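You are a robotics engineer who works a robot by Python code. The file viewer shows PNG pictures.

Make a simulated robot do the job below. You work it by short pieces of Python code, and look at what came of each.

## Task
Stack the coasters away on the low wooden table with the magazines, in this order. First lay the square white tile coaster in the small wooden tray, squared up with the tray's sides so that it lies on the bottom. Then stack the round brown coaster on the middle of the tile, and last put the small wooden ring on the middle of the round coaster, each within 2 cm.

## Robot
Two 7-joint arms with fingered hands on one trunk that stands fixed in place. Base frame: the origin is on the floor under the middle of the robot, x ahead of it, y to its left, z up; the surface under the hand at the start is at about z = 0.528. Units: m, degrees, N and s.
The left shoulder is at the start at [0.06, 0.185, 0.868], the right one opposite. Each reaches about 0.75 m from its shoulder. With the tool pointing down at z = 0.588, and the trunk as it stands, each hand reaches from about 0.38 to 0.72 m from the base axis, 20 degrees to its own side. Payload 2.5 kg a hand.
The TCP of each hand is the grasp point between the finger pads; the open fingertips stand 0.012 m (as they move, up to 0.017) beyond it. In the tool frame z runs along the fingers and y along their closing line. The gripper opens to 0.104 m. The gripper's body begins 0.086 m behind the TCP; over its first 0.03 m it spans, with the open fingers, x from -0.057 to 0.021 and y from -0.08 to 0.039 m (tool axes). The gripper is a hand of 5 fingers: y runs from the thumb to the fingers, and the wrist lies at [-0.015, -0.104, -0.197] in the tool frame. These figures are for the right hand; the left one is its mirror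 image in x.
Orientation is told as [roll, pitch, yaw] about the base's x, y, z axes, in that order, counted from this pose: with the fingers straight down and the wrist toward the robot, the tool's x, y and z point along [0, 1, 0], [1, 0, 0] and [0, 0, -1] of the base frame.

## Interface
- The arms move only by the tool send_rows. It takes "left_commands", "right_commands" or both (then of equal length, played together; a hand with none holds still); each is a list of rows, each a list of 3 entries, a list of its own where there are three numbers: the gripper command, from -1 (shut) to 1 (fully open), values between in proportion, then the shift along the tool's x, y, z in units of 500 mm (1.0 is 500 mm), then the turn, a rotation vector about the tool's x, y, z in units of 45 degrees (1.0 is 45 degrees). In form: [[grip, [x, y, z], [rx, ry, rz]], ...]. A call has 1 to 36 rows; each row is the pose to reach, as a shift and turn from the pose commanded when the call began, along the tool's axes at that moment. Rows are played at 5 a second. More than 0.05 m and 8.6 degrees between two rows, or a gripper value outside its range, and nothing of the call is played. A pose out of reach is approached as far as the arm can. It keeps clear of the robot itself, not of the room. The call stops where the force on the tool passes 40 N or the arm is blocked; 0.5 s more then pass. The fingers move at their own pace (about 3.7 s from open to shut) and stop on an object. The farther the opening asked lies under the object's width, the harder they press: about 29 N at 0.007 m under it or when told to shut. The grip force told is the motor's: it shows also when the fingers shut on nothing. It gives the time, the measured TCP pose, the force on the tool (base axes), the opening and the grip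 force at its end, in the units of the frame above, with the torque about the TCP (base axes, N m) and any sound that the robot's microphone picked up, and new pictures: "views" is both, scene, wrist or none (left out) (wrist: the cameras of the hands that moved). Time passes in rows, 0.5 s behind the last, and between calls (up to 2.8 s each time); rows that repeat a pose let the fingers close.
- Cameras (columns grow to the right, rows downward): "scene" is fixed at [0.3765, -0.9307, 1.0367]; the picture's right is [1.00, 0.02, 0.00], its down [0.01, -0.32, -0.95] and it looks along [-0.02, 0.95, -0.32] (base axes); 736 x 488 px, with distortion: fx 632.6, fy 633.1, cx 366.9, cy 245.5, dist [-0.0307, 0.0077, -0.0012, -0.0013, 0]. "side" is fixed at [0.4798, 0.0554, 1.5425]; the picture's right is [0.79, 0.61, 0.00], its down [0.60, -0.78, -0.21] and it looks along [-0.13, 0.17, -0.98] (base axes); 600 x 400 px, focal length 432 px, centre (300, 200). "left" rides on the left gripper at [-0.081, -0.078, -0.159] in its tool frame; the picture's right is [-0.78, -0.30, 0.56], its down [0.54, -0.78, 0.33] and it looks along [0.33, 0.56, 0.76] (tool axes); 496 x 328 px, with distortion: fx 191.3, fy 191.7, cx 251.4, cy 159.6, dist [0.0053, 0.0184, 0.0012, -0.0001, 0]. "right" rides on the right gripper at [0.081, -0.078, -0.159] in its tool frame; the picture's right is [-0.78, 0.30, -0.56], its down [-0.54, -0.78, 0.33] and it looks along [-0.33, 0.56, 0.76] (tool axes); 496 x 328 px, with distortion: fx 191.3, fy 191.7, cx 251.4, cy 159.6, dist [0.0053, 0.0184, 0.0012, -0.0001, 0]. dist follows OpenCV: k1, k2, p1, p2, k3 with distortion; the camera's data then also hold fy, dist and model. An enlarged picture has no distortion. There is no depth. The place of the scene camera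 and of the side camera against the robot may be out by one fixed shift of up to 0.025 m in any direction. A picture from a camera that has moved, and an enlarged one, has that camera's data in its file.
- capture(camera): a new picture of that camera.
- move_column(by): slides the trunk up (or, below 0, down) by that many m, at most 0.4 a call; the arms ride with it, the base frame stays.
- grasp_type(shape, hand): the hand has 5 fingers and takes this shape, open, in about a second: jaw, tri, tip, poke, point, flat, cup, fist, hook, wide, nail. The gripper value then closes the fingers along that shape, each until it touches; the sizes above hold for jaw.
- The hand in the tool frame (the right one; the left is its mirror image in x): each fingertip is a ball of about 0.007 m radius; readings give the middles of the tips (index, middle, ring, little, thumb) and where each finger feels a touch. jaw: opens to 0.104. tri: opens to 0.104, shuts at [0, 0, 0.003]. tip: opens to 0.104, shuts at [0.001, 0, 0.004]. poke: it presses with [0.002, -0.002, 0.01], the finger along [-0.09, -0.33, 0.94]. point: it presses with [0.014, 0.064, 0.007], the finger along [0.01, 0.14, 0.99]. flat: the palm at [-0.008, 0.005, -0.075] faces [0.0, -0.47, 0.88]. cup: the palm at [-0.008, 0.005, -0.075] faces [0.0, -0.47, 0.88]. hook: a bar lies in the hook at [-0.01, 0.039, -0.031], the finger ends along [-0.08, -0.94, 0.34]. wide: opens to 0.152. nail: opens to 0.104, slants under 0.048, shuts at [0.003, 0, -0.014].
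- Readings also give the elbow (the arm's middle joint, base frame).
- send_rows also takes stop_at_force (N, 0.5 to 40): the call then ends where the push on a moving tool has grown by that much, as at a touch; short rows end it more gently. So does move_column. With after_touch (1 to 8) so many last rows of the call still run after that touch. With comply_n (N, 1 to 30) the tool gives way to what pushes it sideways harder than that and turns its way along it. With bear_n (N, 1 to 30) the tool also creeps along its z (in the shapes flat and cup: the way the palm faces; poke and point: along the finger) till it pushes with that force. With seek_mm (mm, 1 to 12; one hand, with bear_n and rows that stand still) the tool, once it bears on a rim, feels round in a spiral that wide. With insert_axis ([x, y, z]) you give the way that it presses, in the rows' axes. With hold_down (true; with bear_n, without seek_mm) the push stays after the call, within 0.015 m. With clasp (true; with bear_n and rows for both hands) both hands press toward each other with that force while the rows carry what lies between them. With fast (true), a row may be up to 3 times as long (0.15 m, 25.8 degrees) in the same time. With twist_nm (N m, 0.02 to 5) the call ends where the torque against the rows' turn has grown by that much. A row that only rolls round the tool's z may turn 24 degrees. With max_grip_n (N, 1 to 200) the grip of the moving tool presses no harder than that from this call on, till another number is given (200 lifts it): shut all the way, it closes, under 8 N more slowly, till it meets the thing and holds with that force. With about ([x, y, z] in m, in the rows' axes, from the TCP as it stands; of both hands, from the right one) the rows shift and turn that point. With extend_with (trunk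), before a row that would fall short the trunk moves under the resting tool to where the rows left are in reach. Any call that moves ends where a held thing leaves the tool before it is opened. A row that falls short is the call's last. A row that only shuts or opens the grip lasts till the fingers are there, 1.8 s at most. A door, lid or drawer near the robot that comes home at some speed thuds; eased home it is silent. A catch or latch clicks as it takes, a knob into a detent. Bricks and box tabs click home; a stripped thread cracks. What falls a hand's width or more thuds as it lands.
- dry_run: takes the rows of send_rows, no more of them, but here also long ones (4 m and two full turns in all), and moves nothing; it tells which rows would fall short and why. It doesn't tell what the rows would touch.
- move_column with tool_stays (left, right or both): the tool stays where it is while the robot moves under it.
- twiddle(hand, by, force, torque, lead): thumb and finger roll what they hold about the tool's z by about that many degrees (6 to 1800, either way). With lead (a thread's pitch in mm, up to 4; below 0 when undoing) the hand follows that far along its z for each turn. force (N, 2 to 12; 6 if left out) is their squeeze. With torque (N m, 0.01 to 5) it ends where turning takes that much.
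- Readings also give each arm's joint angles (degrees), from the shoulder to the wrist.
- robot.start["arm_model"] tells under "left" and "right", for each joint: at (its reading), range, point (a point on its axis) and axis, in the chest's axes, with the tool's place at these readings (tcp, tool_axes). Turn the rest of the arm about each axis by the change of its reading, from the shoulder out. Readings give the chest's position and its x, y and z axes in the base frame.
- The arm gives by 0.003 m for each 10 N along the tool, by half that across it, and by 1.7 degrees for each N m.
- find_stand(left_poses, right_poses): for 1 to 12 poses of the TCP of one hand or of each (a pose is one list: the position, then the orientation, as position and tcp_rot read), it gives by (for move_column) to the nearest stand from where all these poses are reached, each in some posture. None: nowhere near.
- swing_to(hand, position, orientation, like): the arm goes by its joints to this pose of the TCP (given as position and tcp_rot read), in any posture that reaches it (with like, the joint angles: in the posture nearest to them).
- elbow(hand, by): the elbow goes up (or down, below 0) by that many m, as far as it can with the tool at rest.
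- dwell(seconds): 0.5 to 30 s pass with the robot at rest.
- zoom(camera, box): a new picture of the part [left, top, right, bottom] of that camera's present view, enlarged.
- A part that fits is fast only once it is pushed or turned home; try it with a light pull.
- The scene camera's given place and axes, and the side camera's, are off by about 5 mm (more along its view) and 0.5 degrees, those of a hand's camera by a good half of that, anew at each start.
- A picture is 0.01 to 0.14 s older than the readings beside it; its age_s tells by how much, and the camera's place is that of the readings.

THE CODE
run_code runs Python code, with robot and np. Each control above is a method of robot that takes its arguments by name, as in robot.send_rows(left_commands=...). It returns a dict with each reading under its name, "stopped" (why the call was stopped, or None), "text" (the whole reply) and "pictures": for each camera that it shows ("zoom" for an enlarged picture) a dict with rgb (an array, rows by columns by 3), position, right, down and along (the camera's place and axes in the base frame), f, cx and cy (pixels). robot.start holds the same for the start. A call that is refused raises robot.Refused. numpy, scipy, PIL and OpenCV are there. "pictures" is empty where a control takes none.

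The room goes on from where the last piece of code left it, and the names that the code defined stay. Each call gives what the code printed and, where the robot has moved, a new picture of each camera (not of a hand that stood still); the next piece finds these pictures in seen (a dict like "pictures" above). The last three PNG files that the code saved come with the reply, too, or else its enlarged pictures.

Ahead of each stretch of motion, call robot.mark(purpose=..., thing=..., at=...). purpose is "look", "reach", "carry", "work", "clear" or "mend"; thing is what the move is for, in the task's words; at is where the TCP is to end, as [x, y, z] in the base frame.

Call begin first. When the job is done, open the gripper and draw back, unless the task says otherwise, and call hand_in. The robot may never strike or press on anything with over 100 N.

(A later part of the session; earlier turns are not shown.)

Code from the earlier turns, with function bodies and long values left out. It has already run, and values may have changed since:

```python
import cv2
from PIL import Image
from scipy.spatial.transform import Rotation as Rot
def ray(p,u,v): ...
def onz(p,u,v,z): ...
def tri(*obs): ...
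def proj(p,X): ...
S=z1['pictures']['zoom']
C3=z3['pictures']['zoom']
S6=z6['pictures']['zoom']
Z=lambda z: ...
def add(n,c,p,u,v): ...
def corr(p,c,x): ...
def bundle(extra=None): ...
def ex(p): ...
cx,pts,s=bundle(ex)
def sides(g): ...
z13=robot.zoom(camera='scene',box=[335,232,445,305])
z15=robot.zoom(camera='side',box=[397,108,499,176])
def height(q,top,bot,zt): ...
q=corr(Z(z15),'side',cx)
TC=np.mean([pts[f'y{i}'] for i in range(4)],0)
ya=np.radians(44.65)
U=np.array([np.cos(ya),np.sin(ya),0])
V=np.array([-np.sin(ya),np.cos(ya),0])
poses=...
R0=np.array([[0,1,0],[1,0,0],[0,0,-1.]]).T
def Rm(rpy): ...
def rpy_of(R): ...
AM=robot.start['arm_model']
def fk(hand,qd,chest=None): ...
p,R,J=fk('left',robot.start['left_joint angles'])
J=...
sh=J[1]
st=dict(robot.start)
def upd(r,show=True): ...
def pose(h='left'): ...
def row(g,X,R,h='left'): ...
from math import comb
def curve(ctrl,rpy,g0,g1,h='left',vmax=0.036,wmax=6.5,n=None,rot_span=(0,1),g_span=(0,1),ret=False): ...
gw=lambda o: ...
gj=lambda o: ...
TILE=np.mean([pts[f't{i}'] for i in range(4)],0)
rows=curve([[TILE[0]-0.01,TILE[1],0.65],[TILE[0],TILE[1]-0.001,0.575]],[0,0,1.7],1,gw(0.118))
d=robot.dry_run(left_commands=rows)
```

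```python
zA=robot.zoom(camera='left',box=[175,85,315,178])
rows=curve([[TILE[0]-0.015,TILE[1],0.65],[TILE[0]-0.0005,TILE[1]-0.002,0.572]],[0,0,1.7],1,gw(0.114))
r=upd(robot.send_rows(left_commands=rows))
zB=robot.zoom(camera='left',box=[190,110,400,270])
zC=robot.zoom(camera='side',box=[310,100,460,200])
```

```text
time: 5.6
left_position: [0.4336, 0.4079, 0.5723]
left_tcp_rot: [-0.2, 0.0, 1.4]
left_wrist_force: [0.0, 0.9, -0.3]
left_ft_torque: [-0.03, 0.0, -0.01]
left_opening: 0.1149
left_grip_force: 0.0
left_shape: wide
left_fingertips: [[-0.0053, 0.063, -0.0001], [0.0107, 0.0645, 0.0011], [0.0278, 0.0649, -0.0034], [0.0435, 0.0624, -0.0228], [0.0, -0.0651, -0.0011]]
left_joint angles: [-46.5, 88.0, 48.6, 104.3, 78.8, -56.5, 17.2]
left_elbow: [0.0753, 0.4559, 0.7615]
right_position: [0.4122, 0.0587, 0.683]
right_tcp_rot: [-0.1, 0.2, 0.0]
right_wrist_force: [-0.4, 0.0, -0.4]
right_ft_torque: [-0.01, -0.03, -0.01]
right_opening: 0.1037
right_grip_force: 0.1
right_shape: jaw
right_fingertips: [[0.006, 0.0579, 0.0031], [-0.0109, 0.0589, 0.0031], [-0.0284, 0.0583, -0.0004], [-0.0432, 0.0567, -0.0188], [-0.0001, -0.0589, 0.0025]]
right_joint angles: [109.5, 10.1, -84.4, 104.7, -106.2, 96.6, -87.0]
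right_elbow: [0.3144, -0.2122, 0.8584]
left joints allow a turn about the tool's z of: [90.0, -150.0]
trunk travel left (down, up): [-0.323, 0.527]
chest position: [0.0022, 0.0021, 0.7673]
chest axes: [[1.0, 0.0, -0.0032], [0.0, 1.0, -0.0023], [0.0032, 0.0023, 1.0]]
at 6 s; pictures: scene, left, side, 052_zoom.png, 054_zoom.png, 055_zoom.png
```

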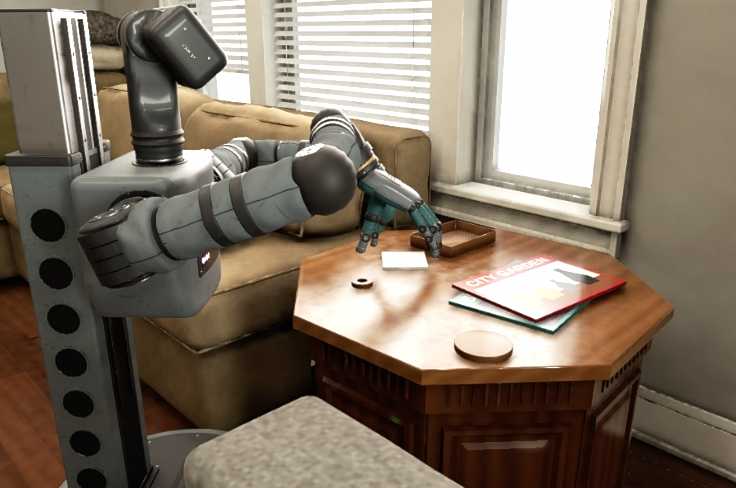

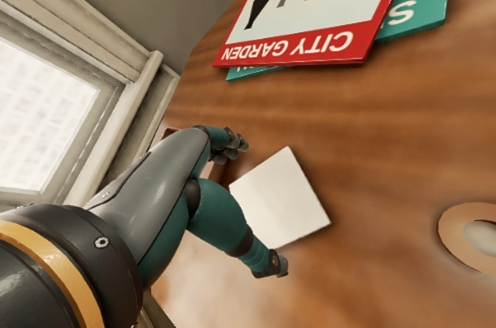

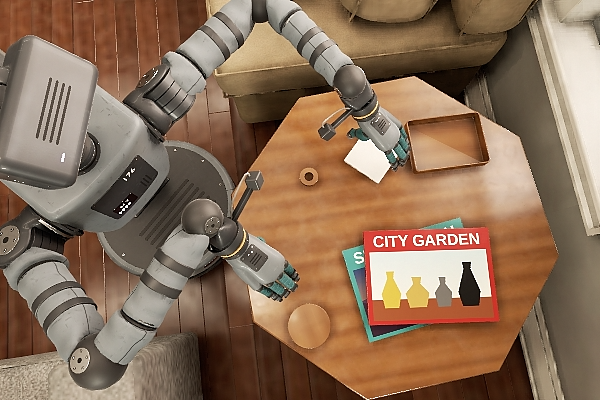

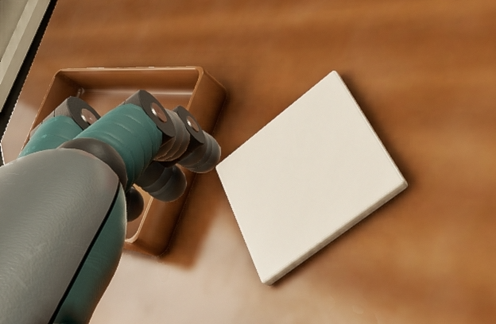

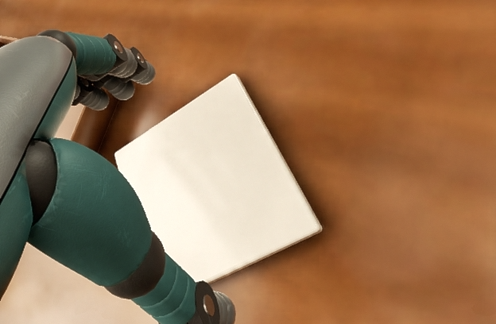

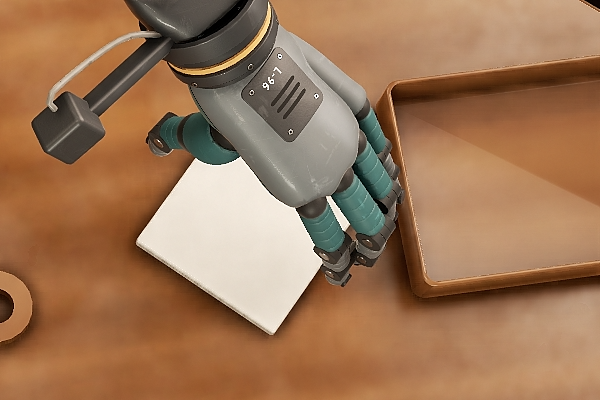

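```python
for n,uv in [('t0',(264,283)),('t1',(215,167)),('t2',(334,69)),('t3',(407.5,183)),('y2',(57,69)),('y3',(201,67))]: add(n,'left',Z(zA),*uv)
for n,uv in [('t1',(113.5,153)),('t2',(234,72)),('t3',(322,229))]: add(n,'left',Z(zB),*uv)
for n,uv in [('m1',(212,65.5)),('m0',(364.5,58.5))]: add(n,'left',seen['left'],*uv)
cx,pts,s=bundle(ex)
print(cx.reshape(4,6),s.cost)
for k,v in pts.items(): print(k,v)
sides('t');sides('y')
TILE=np.mean([pts[f't{i}'] for i in range(4)],0);TC=np.mean([pts[f'y{i}'] for i in range(4)],0);print(TILE,TC)
def tips(h='left'):
    p,R=pose(h);return p+np.array(st[h+'_fingertips'])@R.T
def overlay(pic,c,X,name,rad=0.007,sc=2):
    im=cv2.resize(np.ascontiguousarray(pic['rgb']),None,fx=sc,fy=sc,interpolation=cv2.INTER_CUBIC);q=corr(pic,c,cx)
    for x,uv in zip(X,proj(q,X)):
        rr=rad*q['f']/((x-q['position'])@q['along'])
        cv2.circle(im,(int(round((uv[0]+.5)*sc)),int(round((uv[1]+.5)*sc))),int(round(rr*sc)),(255,0,0),1)
    Image.fromarray(im).save(name)
overlay(Z(zB),'left',tips(),'o1.png');overlay(Z(zC),'side',tips(),'o2.png')
print(tips())
```

```text
[[ 0.0005  0.0134  0.0027 -0.0048  0.0043  0.0086]
 [ 0.0005  0.0143  0.0007 -0.0021 -0.0026  0.0023]
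 [ 0.0002  0.0015 -0.0017 -0.0026 -0.003   0.0052]
 [ 0.0002 -0.0017  0.0011  0.0006  0.0007  0.0008]] 24.70648285991364
g0 [0.5123 0.18   0.532 ]
g3 [0.6795 0.0535 0.5321]
m0 [0.5239 0.2456 0.5401]
m1 [0.7518 0.4282 0.5403]
m2 [0.883  0.2637 0.5403]
m3 [0.6561 0.0826 0.5403]
ring [0.3438 0.2764 0.5343]
round [0.5508 0.0008 0.5359]
t0 [0.384  0.4609 0.5319]
t1 [0.4841 0.4647 0.5318]
t2 [0.4865 0.3644 0.5316]
t3 [0.3861 0.3608 0.5315]
y0 [0.4541 0.5267 0.555 ]
y1 [0.5785 0.6497 0.5549]
y2 [0.6676 0.5603 0.5549]
y3 [0.5428 0.4365 0.5551]
t 0 0.10014190533763109 2.171815341042447
t 1 0.10034034938797805 -88.61180935068288
t 2 0.10045055598280173 -177.9593117049504
t 3 0.10011575240298623 91.20988241530652
y 0 0.17496786148275065 44.66837036075749
y 1 0.1261975953751745 -45.1050323579751
y 2 0.175807401447666 -135.2336722088598
y 3 0.1264976728973276 134.51430219925527
[0.4352 0.4127 0.5317] [0.5608 0.5433 0.555 ]
[[0.4967 0.4041 0.5724]
 [0.4978 0.4202 0.5712]
 [0.4978 0.4373 0.5756]
 [0.4949 0.453  0.5949]
 [0.3685 0.4063 0.5734]]
at 6 s; pictures: o1.png, o2.png
```

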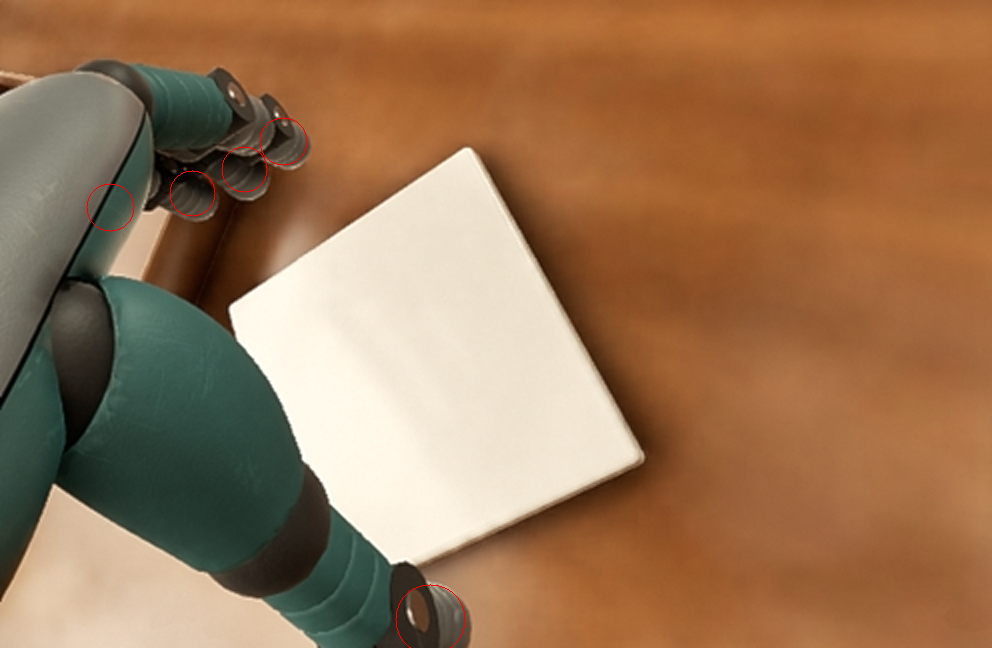

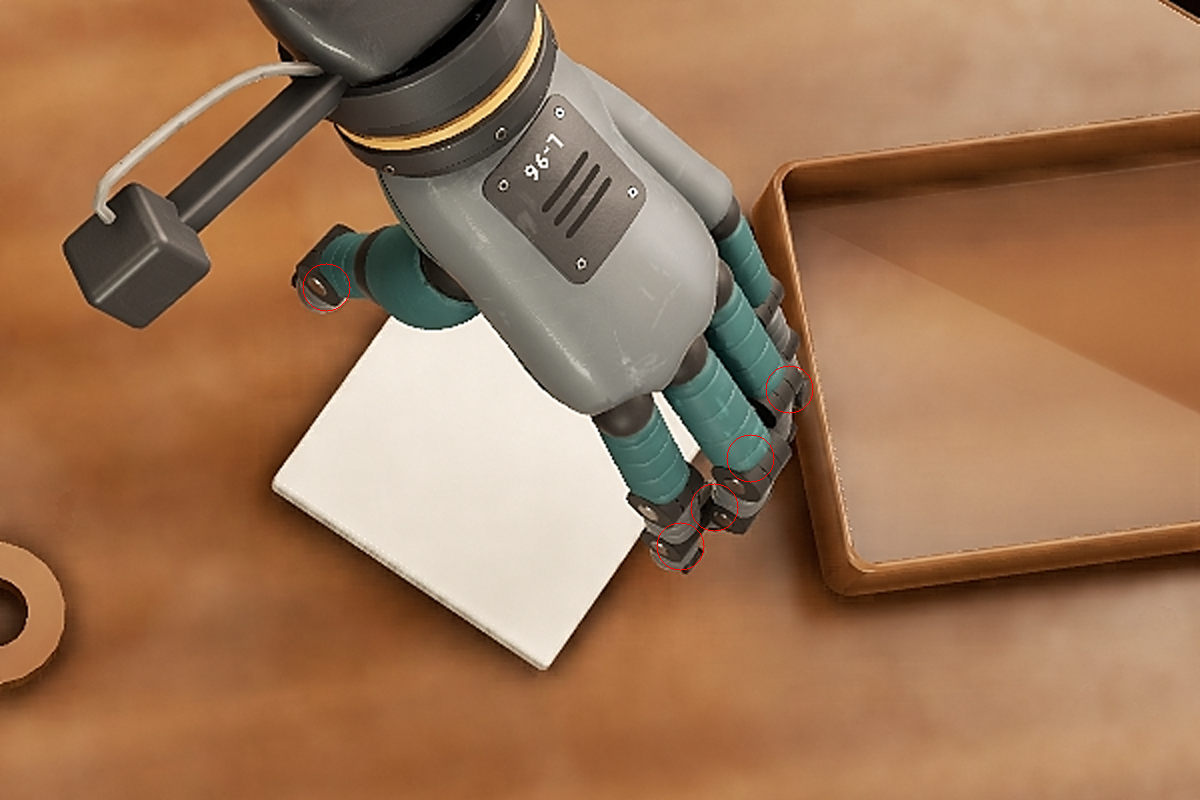

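```python
p0,Ra=pose();Rg=Rm([0,-0.7,1.7])
def slerp(Ra,Rb,u): return Ra@Rot.from_rotvec(Rot.from_matrix(Ra.T@Rb).as_rotvec()*u).as_matrix()
def descend(xy,R,zs,g,k=4):
    p0,Ra=pose();rows=[]
    for i,z in enumerate(zs):
        u=min(1,(i+1)/k);rows.append(row(g,np.r_[p0[:2]+(np.array(xy)-p0[:2])*u,z],slerp(Ra,R,u)))
    return rows
zs=[0.568,0.563,0.558,0.553,0.548,0.544,0.541,0.539]+list(np.arange(0.5378,0.528,-0.0012))
r=upd(robot.send_rows(left_commands=descend([0.4346,0.4102],Rg,zs,gw(0.114)),stop_at_force=2.5))
print(tips())
zD=robot.zoom(camera='left',box=[190,110,400,290])
zE=robot.zoom(camera='scene',box=[345,215,465,295])
```

```text
time: 8.9
left_position: [0.4355, 0.4097, 0.5356]
left_tcp_rot: [0.1, -1.1, 2.0]
left_wrist_force: [0.0, 0.2, 0.9]
left_ft_torque: [-0.04, -0.03, 0.03]
left_opening: 0.115
left_grip_force: 0.1
left_shape: wide
left_fingertips: [[-0.0053, 0.063, -0.0001], [0.0101, 0.0652, 0.0012], [0.0278, 0.0649, -0.0034], [0.0428, 0.062, -0.0221], [0.0, -0.0651, -0.0011]]
left_joint angles: [-49.6, 87.9, 43.4, 104.2, 74.4, -47.7, 20.2]
left_elbow: [0.0733, 0.4581, 0.7615]
right_position: [0.4122, 0.0587, 0.6829]
right_tcp_rot: [-0.1, 0.3, 0.0]
right_wrist_force: [-0.2, -0.1, -0.6]
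right_ft_torque: [0.0, -0.01, -0.02]
right_opening: 0.1037
right_grip_force: 0.0
right_shape: jaw
right_fingertips: [[0.006, 0.0579, 0.0031], [-0.0109, 0.0589, 0.0031], [-0.0284, 0.0583, -0.0004], [-0.0432, 0.0567, -0.0188], [-0.0001, -0.0589, 0.0025]]
right_joint angles: [109.5, 10.0, -84.4, 104.7, -106.2, 96.6, -87.1]
right_elbow: [0.3134, -0.2141, 0.8603]
left joints allow a turn about the tool's z of: [80.0, -140.0]
trunk travel left (down, up): [-0.323, 0.527]
chest position: [0.0022, 0.0021, 0.7672]
chest axes: [[1.0, 0.0, -0.0031], [0.0, 1.0, -0.0022], [0.0031, 0.0022, 1.0]]
stopped in row 14 (left hand): the force on the tool changed by as much as was asked; the commanded pose now lies on the row's line, as far along as the tool got
[[0.4986 0.4066 0.5369]
 [0.5003 0.4221 0.5357]
 [0.4993 0.4397 0.5403]
 [0.4955 0.4546 0.559 ]
 [0.3704 0.4074 0.5355]]
at 9 s; pictures: scene, left, side, 058_zoom.png, 059_zoom.png
```

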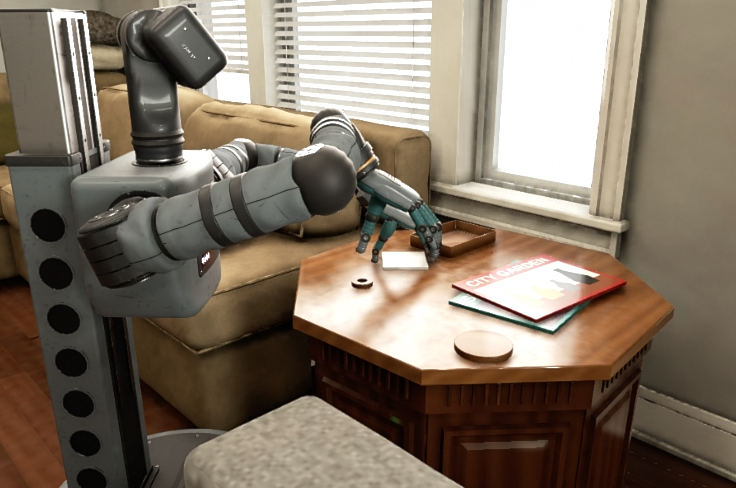

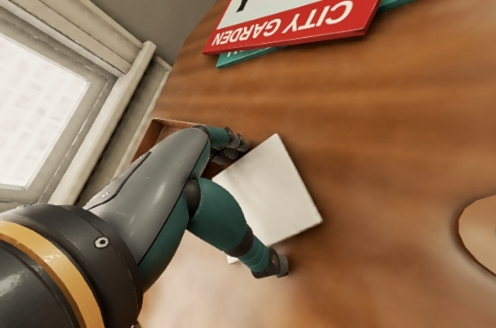

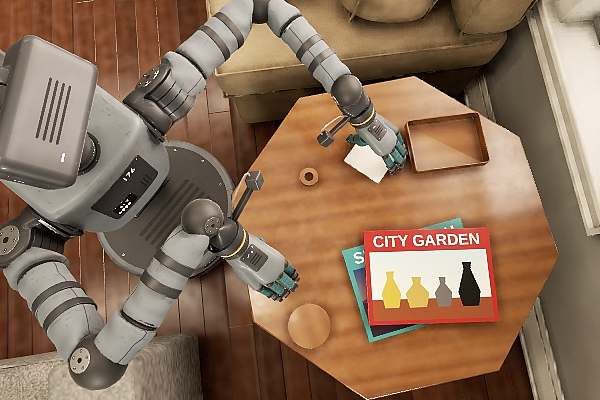

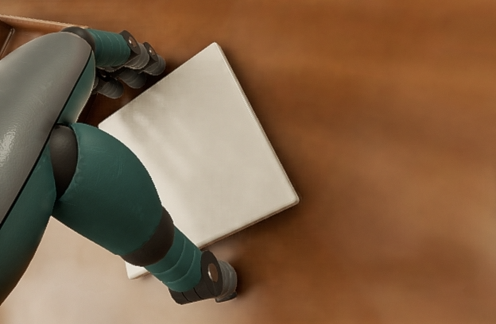

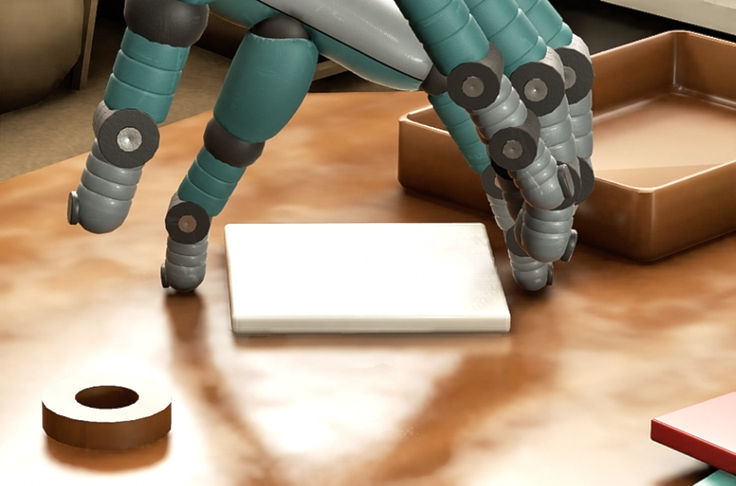

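```python
rows=[[gw(o),[0,0,-dz/0.5],[0,0,0]] for o,dz in [(0.111,0.0007),(0.107,0.0016),(0.103,0.0024),(0.099,0.0028),(0.092,0.0028),(0.092,0.0028),(0.092,0.0028)]]
r=upd(robot.send_rows(left_commands=rows,bear_n=3,max_grip_n=15))
print(tips())
zD=robot.zoom(camera='left',box=[190,110,400,290])
zE=robot.zoom(camera='scene',box=[345,215,465,295])
zF=robot.zoom(camera='left',box=[200,120,290,180])
```

```text
time: 11.5
left_position: [0.4341, 0.4097, 0.5399]
left_tcp_rot: [0.2, -0.5, 1.9]
left_wrist_force: [-0.4, -1.2, 2.9]
left_mean force: [-0.36, -0.99, 3.89]
left_ft_torque: [0.01, 0.03, -0.03]
left_opening: 0.0963
left_grip_force: 14.8
left_shape: wide
left_fingertips: [[-0.0062, 0.0556, 0.0027], [0.0112, 0.0567, 0.0039], [0.027, 0.0558, -0.0005], [0.0416, 0.0478, -0.0148], [0.0001, -0.0536, 0.0027]]
left_touch: [[-0.0062, 0.0518, 0.0044], [0.0105, 0.0522, 0.004], [0.0268, 0.0521, 0.0043], -, [-0.0001, -0.0476, 0.0028]]
left_joint angles: [-49.0, 88.4, 43.6, 103.7, 75.5, -48.9, 19.4]
left_elbow: [0.0747, 0.4533, 0.7601]
right_position: [0.4122, 0.0587, 0.6829]
right_tcp_rot: [-0.1, 0.2, 0.0]
right_wrist_force: [-0.2, -1.1, -0.2]
right_mean force: [-0.11, 0.11, 0.12]
right_ft_torque: [0.04, -0.03, -0.02]
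right_opening: 0.1037
right_grip_force: 0.0
right_shape: jaw
right_fingertips: [[0.006, 0.0579, 0.0031], [-0.0109, 0.0589, 0.0031], [-0.0284, 0.0583, -0.0004], [-0.0432, 0.0567, -0.0188], [-0.0001, -0.0589, 0.0025]]
right_joint angles: [109.5, 10.0, -84.5, 104.6, -106.2, 96.6, -87.1]
right_elbow: [0.3134, -0.2141, 0.8603]
left joints allow a turn about the tool's z of: [80.0, -140.0]
trunk travel left (down, up): [-0.323, 0.527]
chest position: [0.0019, 0.0018, 0.7673]
chest axes: [[1.0, 0.0, -0.0028], [0.0, 1.0, -0.0018], [0.0028, 0.0018, 1.0]]
[[0.4899 0.4054 0.5377]
 [0.4904 0.4228 0.5365]
 [0.489  0.4385 0.541 ]
 [0.4804 0.4528 0.5553]
 [0.3806 0.408  0.5367]]
at 12 s; pictures: scene, left, side, 062_zoom.png, 063_zoom.png, 064_zoom.png
```

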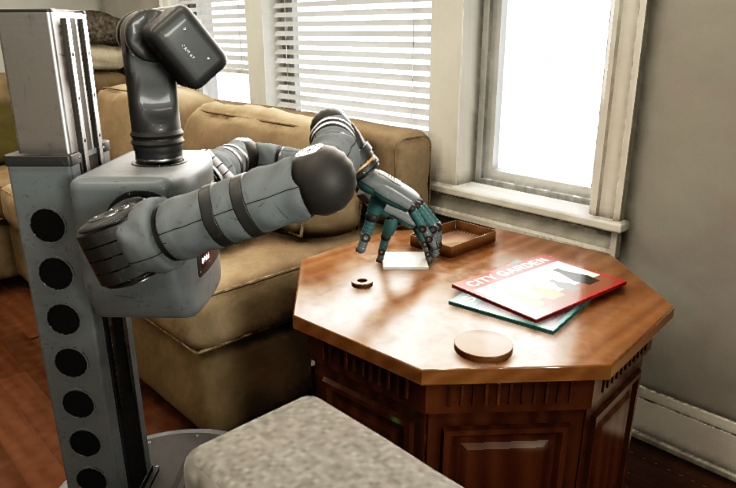

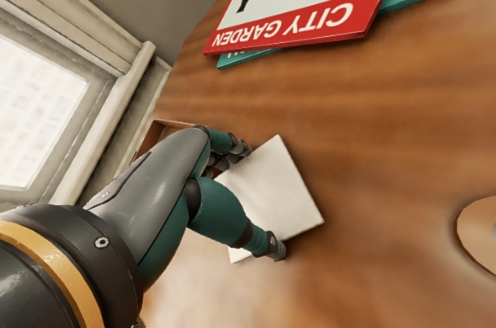

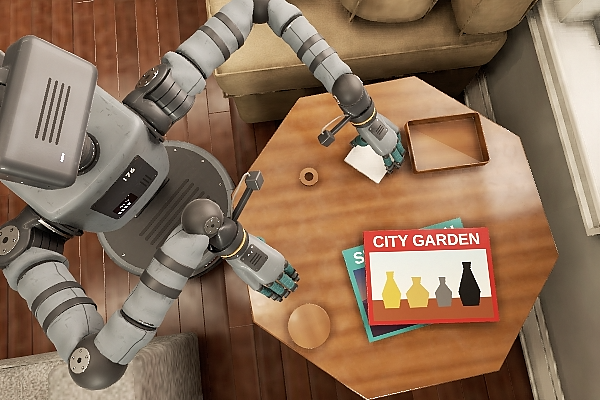

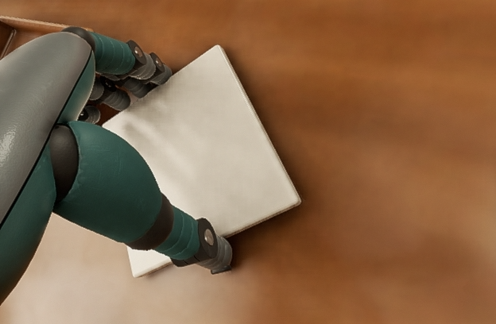

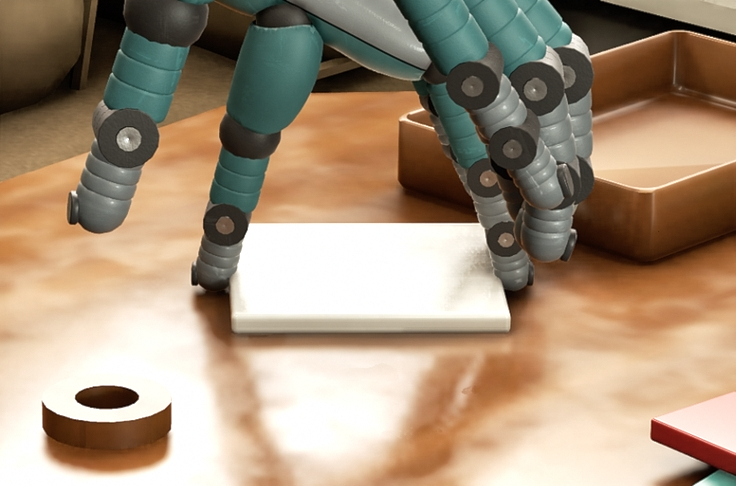

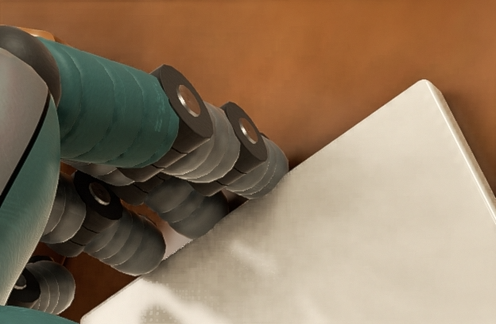

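```python
def ex2(p):
    r=ex(p);T=np.mean([p[f't{i}'] for i in range(4)],0)
    return r+[(T[2]-0.5355)/0.0005,(T[0]-0.4355)/0.0008]
cx,pts,s=bundle(ex2)
print(cx.reshape(4,6),s.cost)
for k,v in pts.items(): print(k,v)
sides('t');sides('y')
TILE=np.mean([pts[f't{i}'] for i in range(4)],0);TC=np.mean([pts[f'y{i}'] for i in range(4)],0);print(TILE,TC)
pg,Rgr=pose();print('tile in tool',Rgr.T@(TILE-pg))
for back in (0.0,0.004,0.008,0.012,0.016):
    X=TC-U*back-V*0.004
    rows=[row(gw(.092),[pg[0],pg[1],0.59],Rgr),row(gw(.092),[X[0],X[1],0.59],Rm([0,-.5,44.7])),row(gw(.092),[X[0],X[1],0.538],Rm([0,-.5,44.7]))]
    print(back,robot.dry_run(left_commands=rows)['text'])
```

```text
[[ 0.0001  0.0129  0.0027 -0.0048  0.005   0.0089]
 [ 0.0001  0.0115  0.0035 -0.0019 -0.002   0.0022]
 [-0.0009  0.0001 -0.0031 -0.0019 -0.0036  0.0057]
 [ 0.0009 -0.0023 -0.0001  0.0014  0.001   0.0018]] 26.250212670910724
g0 [0.5121 0.1801 0.5355]
g3 [0.6787 0.054  0.5357]
m0 [0.5237 0.2455 0.5436]
m1 [0.751  0.4274 0.5439]
m2 [0.8817 0.2634 0.544 ]
m3 [0.6554 0.083  0.5439]
ring [0.3443 0.2762 0.5378]
round [0.5504 0.0016 0.5393]
t0 [0.3844 0.4602 0.5355]
t1 [0.4842 0.4639 0.5354]
t2 [0.4865 0.3639 0.5352]
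t3 [0.3865 0.3604 0.5351]
y0 [0.4543 0.5258 0.5585]
y1 [0.5784 0.6484 0.5584]
y2 [0.6672 0.5592 0.5585]
y3 [0.5426 0.4358 0.5586]
t 0 0.09985976721298488 2.107970591551519
t 1 0.09998415098367354 -88.65421561535223
t 2 0.10004361312421473 -177.98171449882352
t 3 0.09983075713407621 91.23912173450663
y 0 0.17441809495436097 44.64437464067239
y 1 0.1258138047189233 -45.12792166028599
y 2 0.1752830164137924 -135.26563540451664
y 3 0.1260886626501348 134.4786604414928
[0.4354 0.4121 0.5353] [0.5606 0.5423 0.5585]
tile in tool [0.0023 0.0013 0.0046]
0.0 every row is in reach
left fingertips at the last pose, as now bent (base frame): [[0.608, 0.575, 0.535], [0.597, 0.588, 0.534], [0.585, 0.599, 0.538], [0.568, 0.604, 0.553], [0.526, 0.503, 0.533]]
0.004 every row is in reach
left fingertips at the last pose, as now bent (base frame): [[0.605, 0.573, 0.535], [0.594, 0.585, 0.534], [0.582, 0.596, 0.538], [0.565, 0.601, 0.553], [0.523, 0.5, 0.533]]
0.008 every row is in reach
left fingertips at the last pose, as now bent (base frame): [[0.602, 0.57, 0.535], [0.591, 0.583, 0.534], [0.579, 0.593, 0.538], [0.563, 0.598, 0.553], [0.521, 0.497, 0.533]]
0.012 every row is in reach
left fingertips at the last pose, as now bent (base frame): [[0.599, 0.567, 0.535], [0.588, 0.58, 0.534], [0.576, 0.59, 0.538], [0.56, 0.595, 0.553], [0.518, 0.494, 0.533]]
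0.016 every row is in reach
left fingertips at the last pose, as now bent (base frame): [[0.596, 0.564, 0.535], [0.585, 0.577, 0.534], [0.573, 0.587, 0.538], [0.557, 0.592, 0.553], [0.515, 0.492, 0.533]]
at 12 s; pictures: scene, side
```

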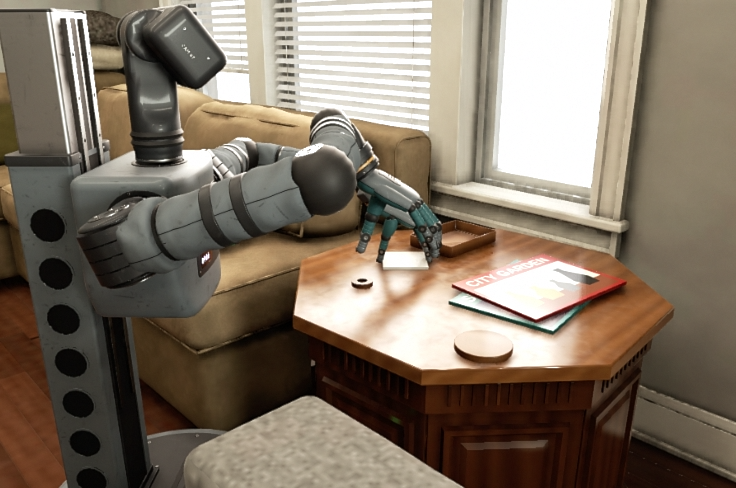

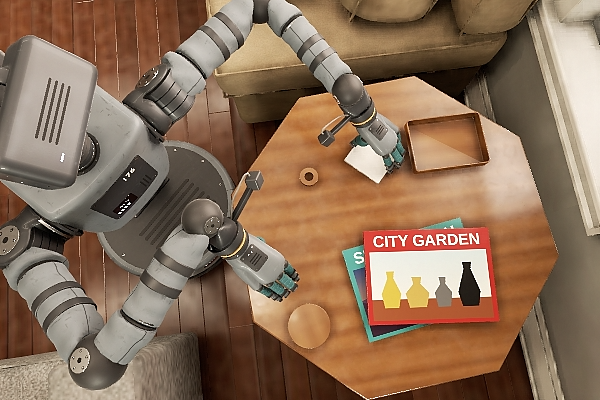

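```python
GO=TC-U*0.006-V*0.0023
robot.mark(purpose='carry',thing='square white tile coaster',at=[float(GO[0]),float(GO[1]),0.543])
g=gw(0.092)
rows=[row(g,pg+[0,0,dz],Rgr) for dz in (0.003,0.008,0.016,0.025,0.034,0.041)]
r=upd(robot.send_rows(left_commands=rows))
zD=robot.zoom(camera='left',box=[190,110,400,290])
zE=robot.zoom(camera='scene',box=[345,200,465,280])
```

```text
time: 12.9
left_position: [0.4341, 0.4106, 0.5738]
left_tcp_rot: [0.2, -0.7, 2.0]
left_wrist_force: [-0.5, -0.2, -0.5]
left_ft_torque: [0.0, -0.02, -0.02]
left_opening: 0.0932
left_grip_force: 0.0
left_shape: wide
left_fingertips: [[-0.0065, 0.0528, 0.0034], [0.0121, 0.0528, 0.0038], [0.0272, 0.0526, 0.001], [0.0423, 0.0512, -0.016], [0.0001, -0.0536, 0.0027]]
left_joint angles: [-44.5, 87.5, 47.2, 104.5, 77.9, -56.7, 17.6]
left_elbow: [0.0697, 0.4554, 0.7599]
right_position: [0.4122, 0.0586, 0.683]
right_tcp_rot: [-0.1, 0.2, 0.0]
right_wrist_force: [0.0, -0.2, -0.4]
right_ft_torque: [0.0, 0.01, 0.0]
right_opening: 0.1037
right_grip_force: 0.2
right_shape: jaw
right_fingertips: [[0.006, 0.0579, 0.0031], [-0.0109, 0.0589, 0.0031], [-0.0284, 0.0583, -0.0004], [-0.0432, 0.0567, -0.0188], [-0.0001, -0.0589, 0.0025]]
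right_joint angles: [109.5, 10.1, -84.4, 104.7, -106.1, 96.6, -87.0]
right_elbow: [0.3138, -0.2126, 0.8571]
left joints allow a turn about the tool's z of: [90.0, -150.0]
trunk travel left (down, up): [-0.323, 0.527]
chest position: [0.0022, 0.0021, 0.7673]
chest axes: [[1.0, 0.0, -0.0031], [0.0, 1.0, -0.0022], [0.0031, 0.0022, 1.0]]
stopped in row 6 (left hand): the held thing left the tool; the commanded pose is now the measured one
at 13 s; pictures: scene, left, side, 073_zoom.png, 074_zoom.png
```

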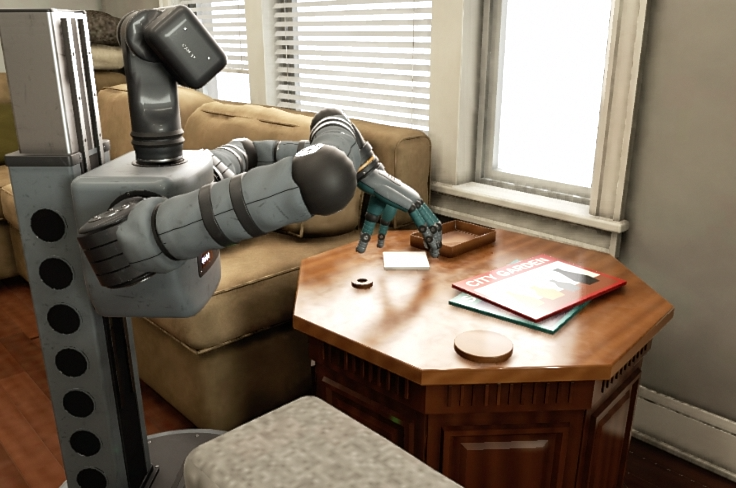

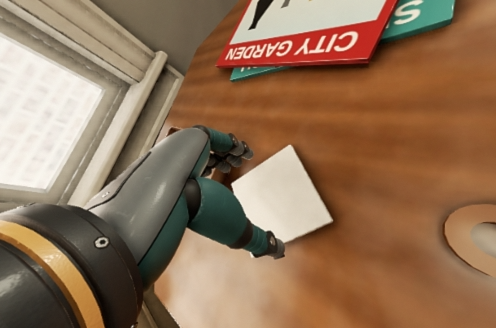

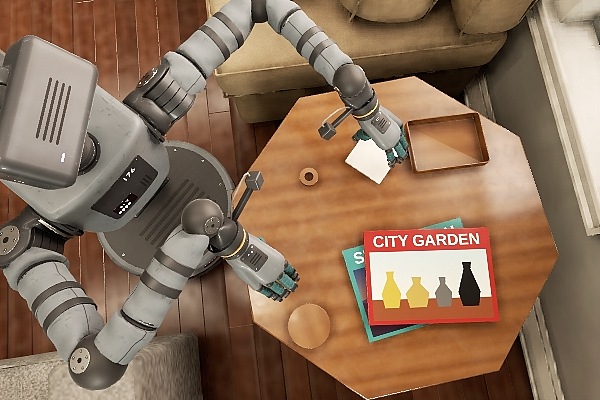

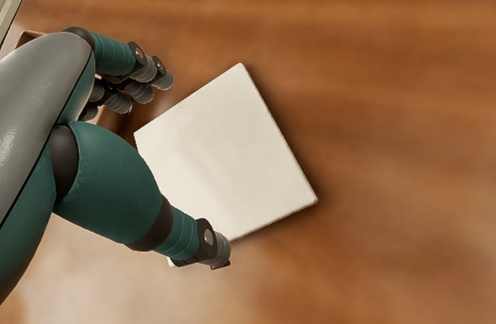

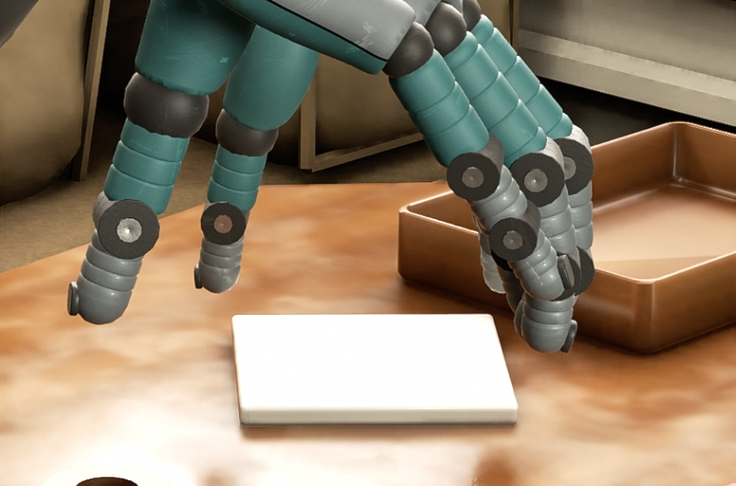

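```python
q=corr(Z(zD),'left',cx)
c=[onz(q,*uv,0.5353) for uv in [(132,134),(241,61.5),(318,198)]];print(c,(c[0]+c[2])/2)
for i in (0,1):
    d=c[i+1]-c[i];print(np.linalg.norm(d),np.degrees(np.arctan2(d[1],d[0])))
def ortho(pic,c,ctr,z,yaw=0,half=0.075,res=0.0002):
    q=corr(pic,c,cx);n=int(2*half/res)+1;a=np.linspace(-half,half,n)
    u=np.array([np.cos(np.radians(yaw)),np.sin(np.radians(yaw)),0]);v=np.array([-u[1],u[0],0])
    G=np.r_[ctr[:2],z]+a[None,:,None]*u+a[::-1][:,None,None]*v
    X=G.reshape(-1,3)-q['position']
    if 'dist' in q: uv=proj(q,G.reshape(-1,3))
    else: uv=np.stack([q['cx']+q['f']*(X@q['right'])/(X@q['along']),q['cy']+q['f']*(X@q['down'])/(X@q['along'])],1)
    uv=uv.reshape(n,n,2).astype(np.float32)
    return cv2.remap(np.ascontiguousarray(pic['rgb']),uv[...,0],uv[...,1],cv2.INTER_CUBIC),a
def edges(im,a,vs):
    out=[]
    for v in vs:
        i=np.argmin(abs(a[::-1]-v));pr=im[i-8:i+9,:,2].astype(float).mean(0);gr=np.gradient(cv2.GaussianBlur(pr[None],(0,0),2)[0])
        m=abs(a+0.05)<0.008;l=a[m][np.argmax(gr[m])];m=abs(a-0.05)<0.008;r_=a[m][np.argmin(gr[m])]
        out.append((v,round(float(l),4),round(float(r_),4)))
    return out
zG=robot.zoom(camera='side',box=[320,115,425,185])
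for nm,pic,cam in [('B',Z(zB),'left'),('now',Z(zD),'left'),('S0',S,'side'),('Snow',Z(zG),'side'),('C0',Z(z13),'scene'),('Cnow',Z(zE),'scene')]:
    im,a=ortho(pic,cam,TILE,0.5353,1.7);print(nm,edges(im,a,[-0.04,-0.03,-0.02,0,0.02,0.04]))
```

```text
[array([0.4872, 0.4646, 0.5353]), array([0.4897, 0.3629, 0.5353]), array([0.3909, 0.3593, 0.5353])] [0.439  0.4119 0.5353]
0.10178509122941633 -88.60152780259504
0.09883110955788933 -177.91696696199034
B [(-0.04, -0.05, 0.0504), (-0.03, -0.05, 0.0506), (-0.02, -0.0498, 0.0506), (0, -0.0498, 0.0506), (0.02, -0.0472, 0.0506), (0.04, -0.056, 0.0508)]
now [(-0.04, -0.0468, 0.0534), (-0.03, -0.0468, 0.0536), (-0.02, -0.0468, 0.0536), (0, -0.0464, 0.0538), (0.02, -0.0558, 0.0538), (0.04, -0.0448, 0.054)]
S0 [(-0.04, -0.0502, 0.05), (-0.03, -0.0502, 0.05), (-0.02, -0.0502, 0.0502), (0, -0.05, 0.0502), (0.02, -0.05, 0.0502), (0.04, -0.05, 0.0502)]
Snow [(-0.04, -0.047, 0.053), (-0.03, -0.047, 0.053), (-0.02, -0.047, 0.0532), (0, -0.047, 0.0456), (0.02, -0.0564, 0.0474), (0.04, -0.0466, 0.0442)]
C0 [(-0.04, -0.05, 0.0498), (-0.03, -0.05, 0.0498), (-0.02, -0.05, 0.0498), (0, -0.05, 0.0498), (0.02, -0.0498, 0.05), (0.04, -0.0498, 0.0502)]
Cnow [(-0.04, -0.047, 0.0526), (-0.03, -0.047, 0.0526), (-0.02, -0.047, 0.0528), (0, -0.047, 0.0528), (0.02, -0.0468, 0.053), (0.04, -0.0468, 0.053)]
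at 13 s; pictures: 076_zoom.png
```

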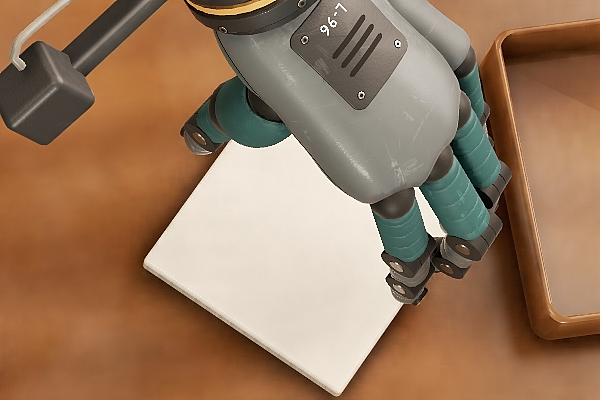

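```python
TILE=np.array([0.4388,0.4120,0.5353])
robot.mark(purpose='mend',thing='square white tile coaster',at=[0.4385,0.411,0.538])
upd(robot.grasp_type(shape='tri',hand='left'))
print(tips())
zD=robot.zoom(camera='left',box=[190,110,400,290])
zE=robot.zoom(camera='scene',box=[345,200,465,280])
```

```text
time: 13.8
left_position: [0.4342, 0.4108, 0.5739]
left_tcp_rot: [0.2, -0.7, 2.0]
left_wrist_force: [-0.6, 0.1, -0.1]
left_ft_torque: [0.03, 0.0, 0.0]
left_opening: 0.0987
left_grip_force: 0.1
left_shape: tri
left_fingertips: [[-0.0092, 0.0588, 0.0035], [0.0092, 0.059, 0.0039], [0.025, -0.0085, -0.0533], [0.0367, -0.0084, -0.0554], [0.0005, -0.0591, 0.0017]]
left_joint angles: [-44.5, 87.5, 47.2, 104.5, 77.9, -56.7, 17.6]
left_elbow: [0.0697, 0.4554, 0.7599]
right_position: [0.4122, 0.0587, 0.683]
right_tcp_rot: [-0.1, 0.2, 0.0]
right_wrist_force: [0.5, 0.4, -0.8]
right_ft_torque: [0.0, 0.0, -0.03]
right_opening: 0.1037
right_grip_force: 0.1
right_shape: jaw
right_fingertips: [[0.006, 0.0579, 0.0031], [-0.0109, 0.0589, 0.0031], [-0.0284, 0.0583, -0.0004], [-0.0432, 0.0567, -0.0188], [-0.0001, -0.0589, 0.0025]]
right_joint angles: [109.5, 10.0, -84.4, 104.7, -106.2, 96.6, -87.0]
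right_elbow: [0.3148, -0.2114, 0.8605]
trunk travel left (down, up): [-0.323, 0.527]
chest position: [0.0022, 0.0021, 0.7673]
chest axes: [[1.0, 0.0, -0.0031], [0.0, 1.0, -0.0023], [0.0031, 0.0023, 1.0]]
[[0.4933 0.4037 0.5711]
 [0.4929 0.4221 0.5708]
 [0.4242 0.4353 0.6272]
 [0.4239 0.447  0.6293]
 [0.3751 0.4092 0.5715]]
at 14 s; pictures: scene, left, side, 078_zoom.png, 079_zoom.png
```

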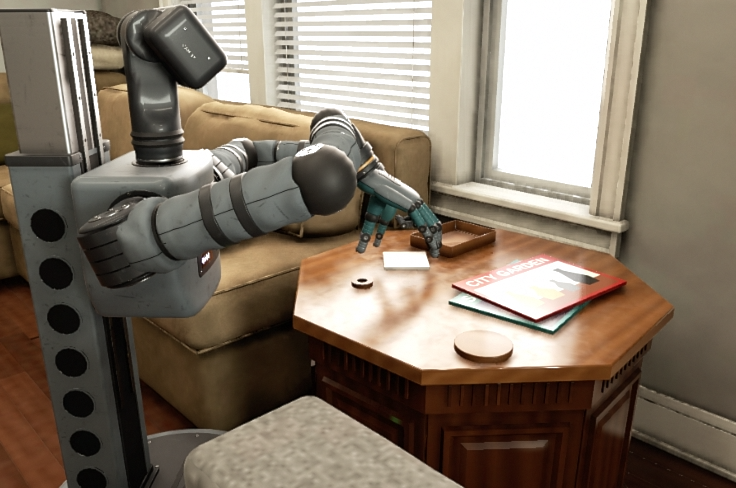

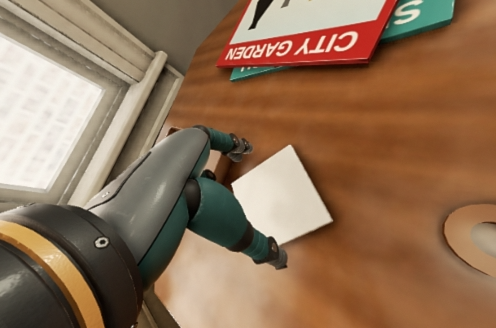

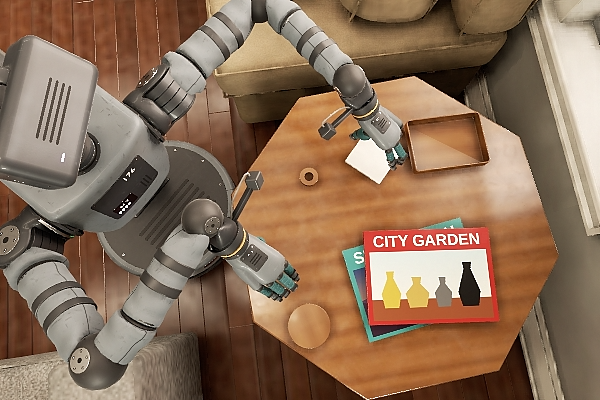

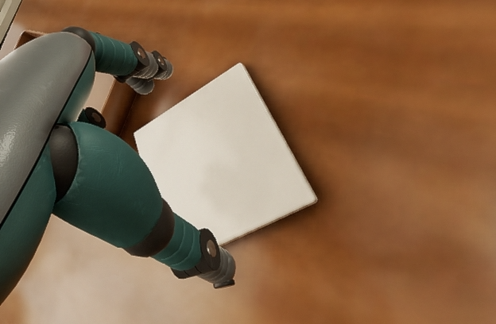

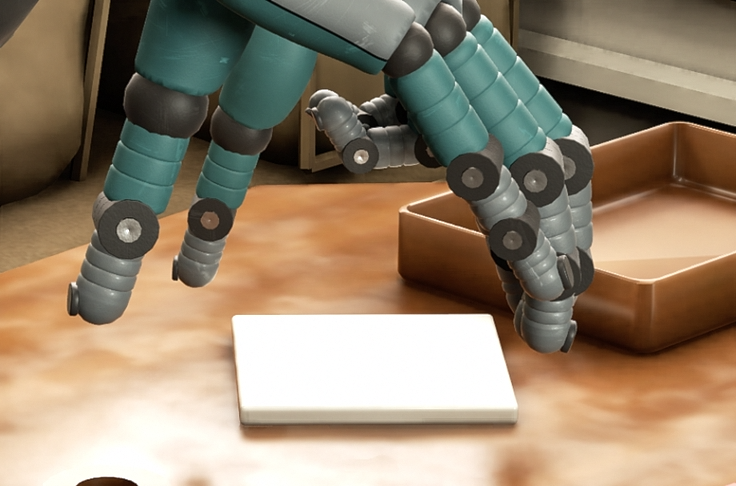

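```python
Rg=Rm([0.8,-0.5,1.7])
r=upd(robot.send_rows(left_commands=descend([0.4383,0.4116],Rg,[0.569,0.561,0.554,0.550,0.548],1,k=3)))
print(tips())
zD=robot.zoom(camera='left',box=[190,110,400,290])
zE=robot.zoom(camera='scene',box=[345,215,465,295])
p,R=pose()
im,a=ortho(Z(zD),'left',p,0.5353,1.7);print(edges(im,a,[-0.04,-0.03,-0.02]))
```

```text
time: 15.3
left_position: [0.4379, 0.412, 0.5493]
left_tcp_rot: [0.7, -0.5, 2.1]
left_wrist_force: [0.6, 1.3, 0.5]
left_ft_torque: [0.01, 0.0, -0.05]
left_opening: 0.1037
left_grip_force: 0.0
left_shape: tri
left_fingertips: [[-0.0092, 0.0588, 0.0035], [0.0085, 0.0593, 0.0037], [0.0253, -0.0063, -0.0552], [0.0365, -0.0093, -0.0604], [0.0005, -0.0591, 0.0017]]
left_joint angles: [-47.0, 89.1, 43.3, 103.4, 76.1, -50.6, 19.2]
left_elbow: [0.0781, 0.4517, 0.76]
right_position: [0.4122, 0.0587, 0.683]
right_tcp_rot: [-0.1, 0.2, 0.0]
right_wrist_force: [0.1, -0.7, 0.3]
right_ft_torque: [0.01, 0.0, -0.04]
right_opening: 0.1037
right_grip_force: 0.0
right_shape: jaw
right_fingertips: [[0.006, 0.0579, 0.0031], [-0.0109, 0.0589, 0.0031], [-0.0284, 0.0583, -0.0004], [-0.0432, 0.0567, -0.0188], [-0.0001, -0.0589, 0.0025]]
right_joint angles: [109.5, 10.0, -84.4, 104.7, -106.2, 96.6, -87.0]
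right_elbow: [0.3135, -0.2113, 0.8589]
left joints allow a turn about the tool's z of: [80.0, -140.0]
trunk travel left (down, up): [-0.323, 0.527]
chest position: [0.0022, 0.0021, 0.7673]
chest axes: [[1.0, 0.0, -0.0032], [0.0, 1.0, -0.0022], [0.0032, 0.0022, 1.0]]
[[0.497  0.405  0.5462]
 [0.4969 0.4227 0.5462]
 [0.4302 0.4364 0.6047]
 [0.4268 0.4474 0.6101]
 [0.3788 0.4104 0.5471]]
[(-0.04, -0.0498, 0.0498), (-0.03, -0.0498, 0.0498), (-0.02, -0.0496, 0.0498)]
at 15 s; pictures: scene, left, side, 082_zoom.png, 083_zoom.png
```

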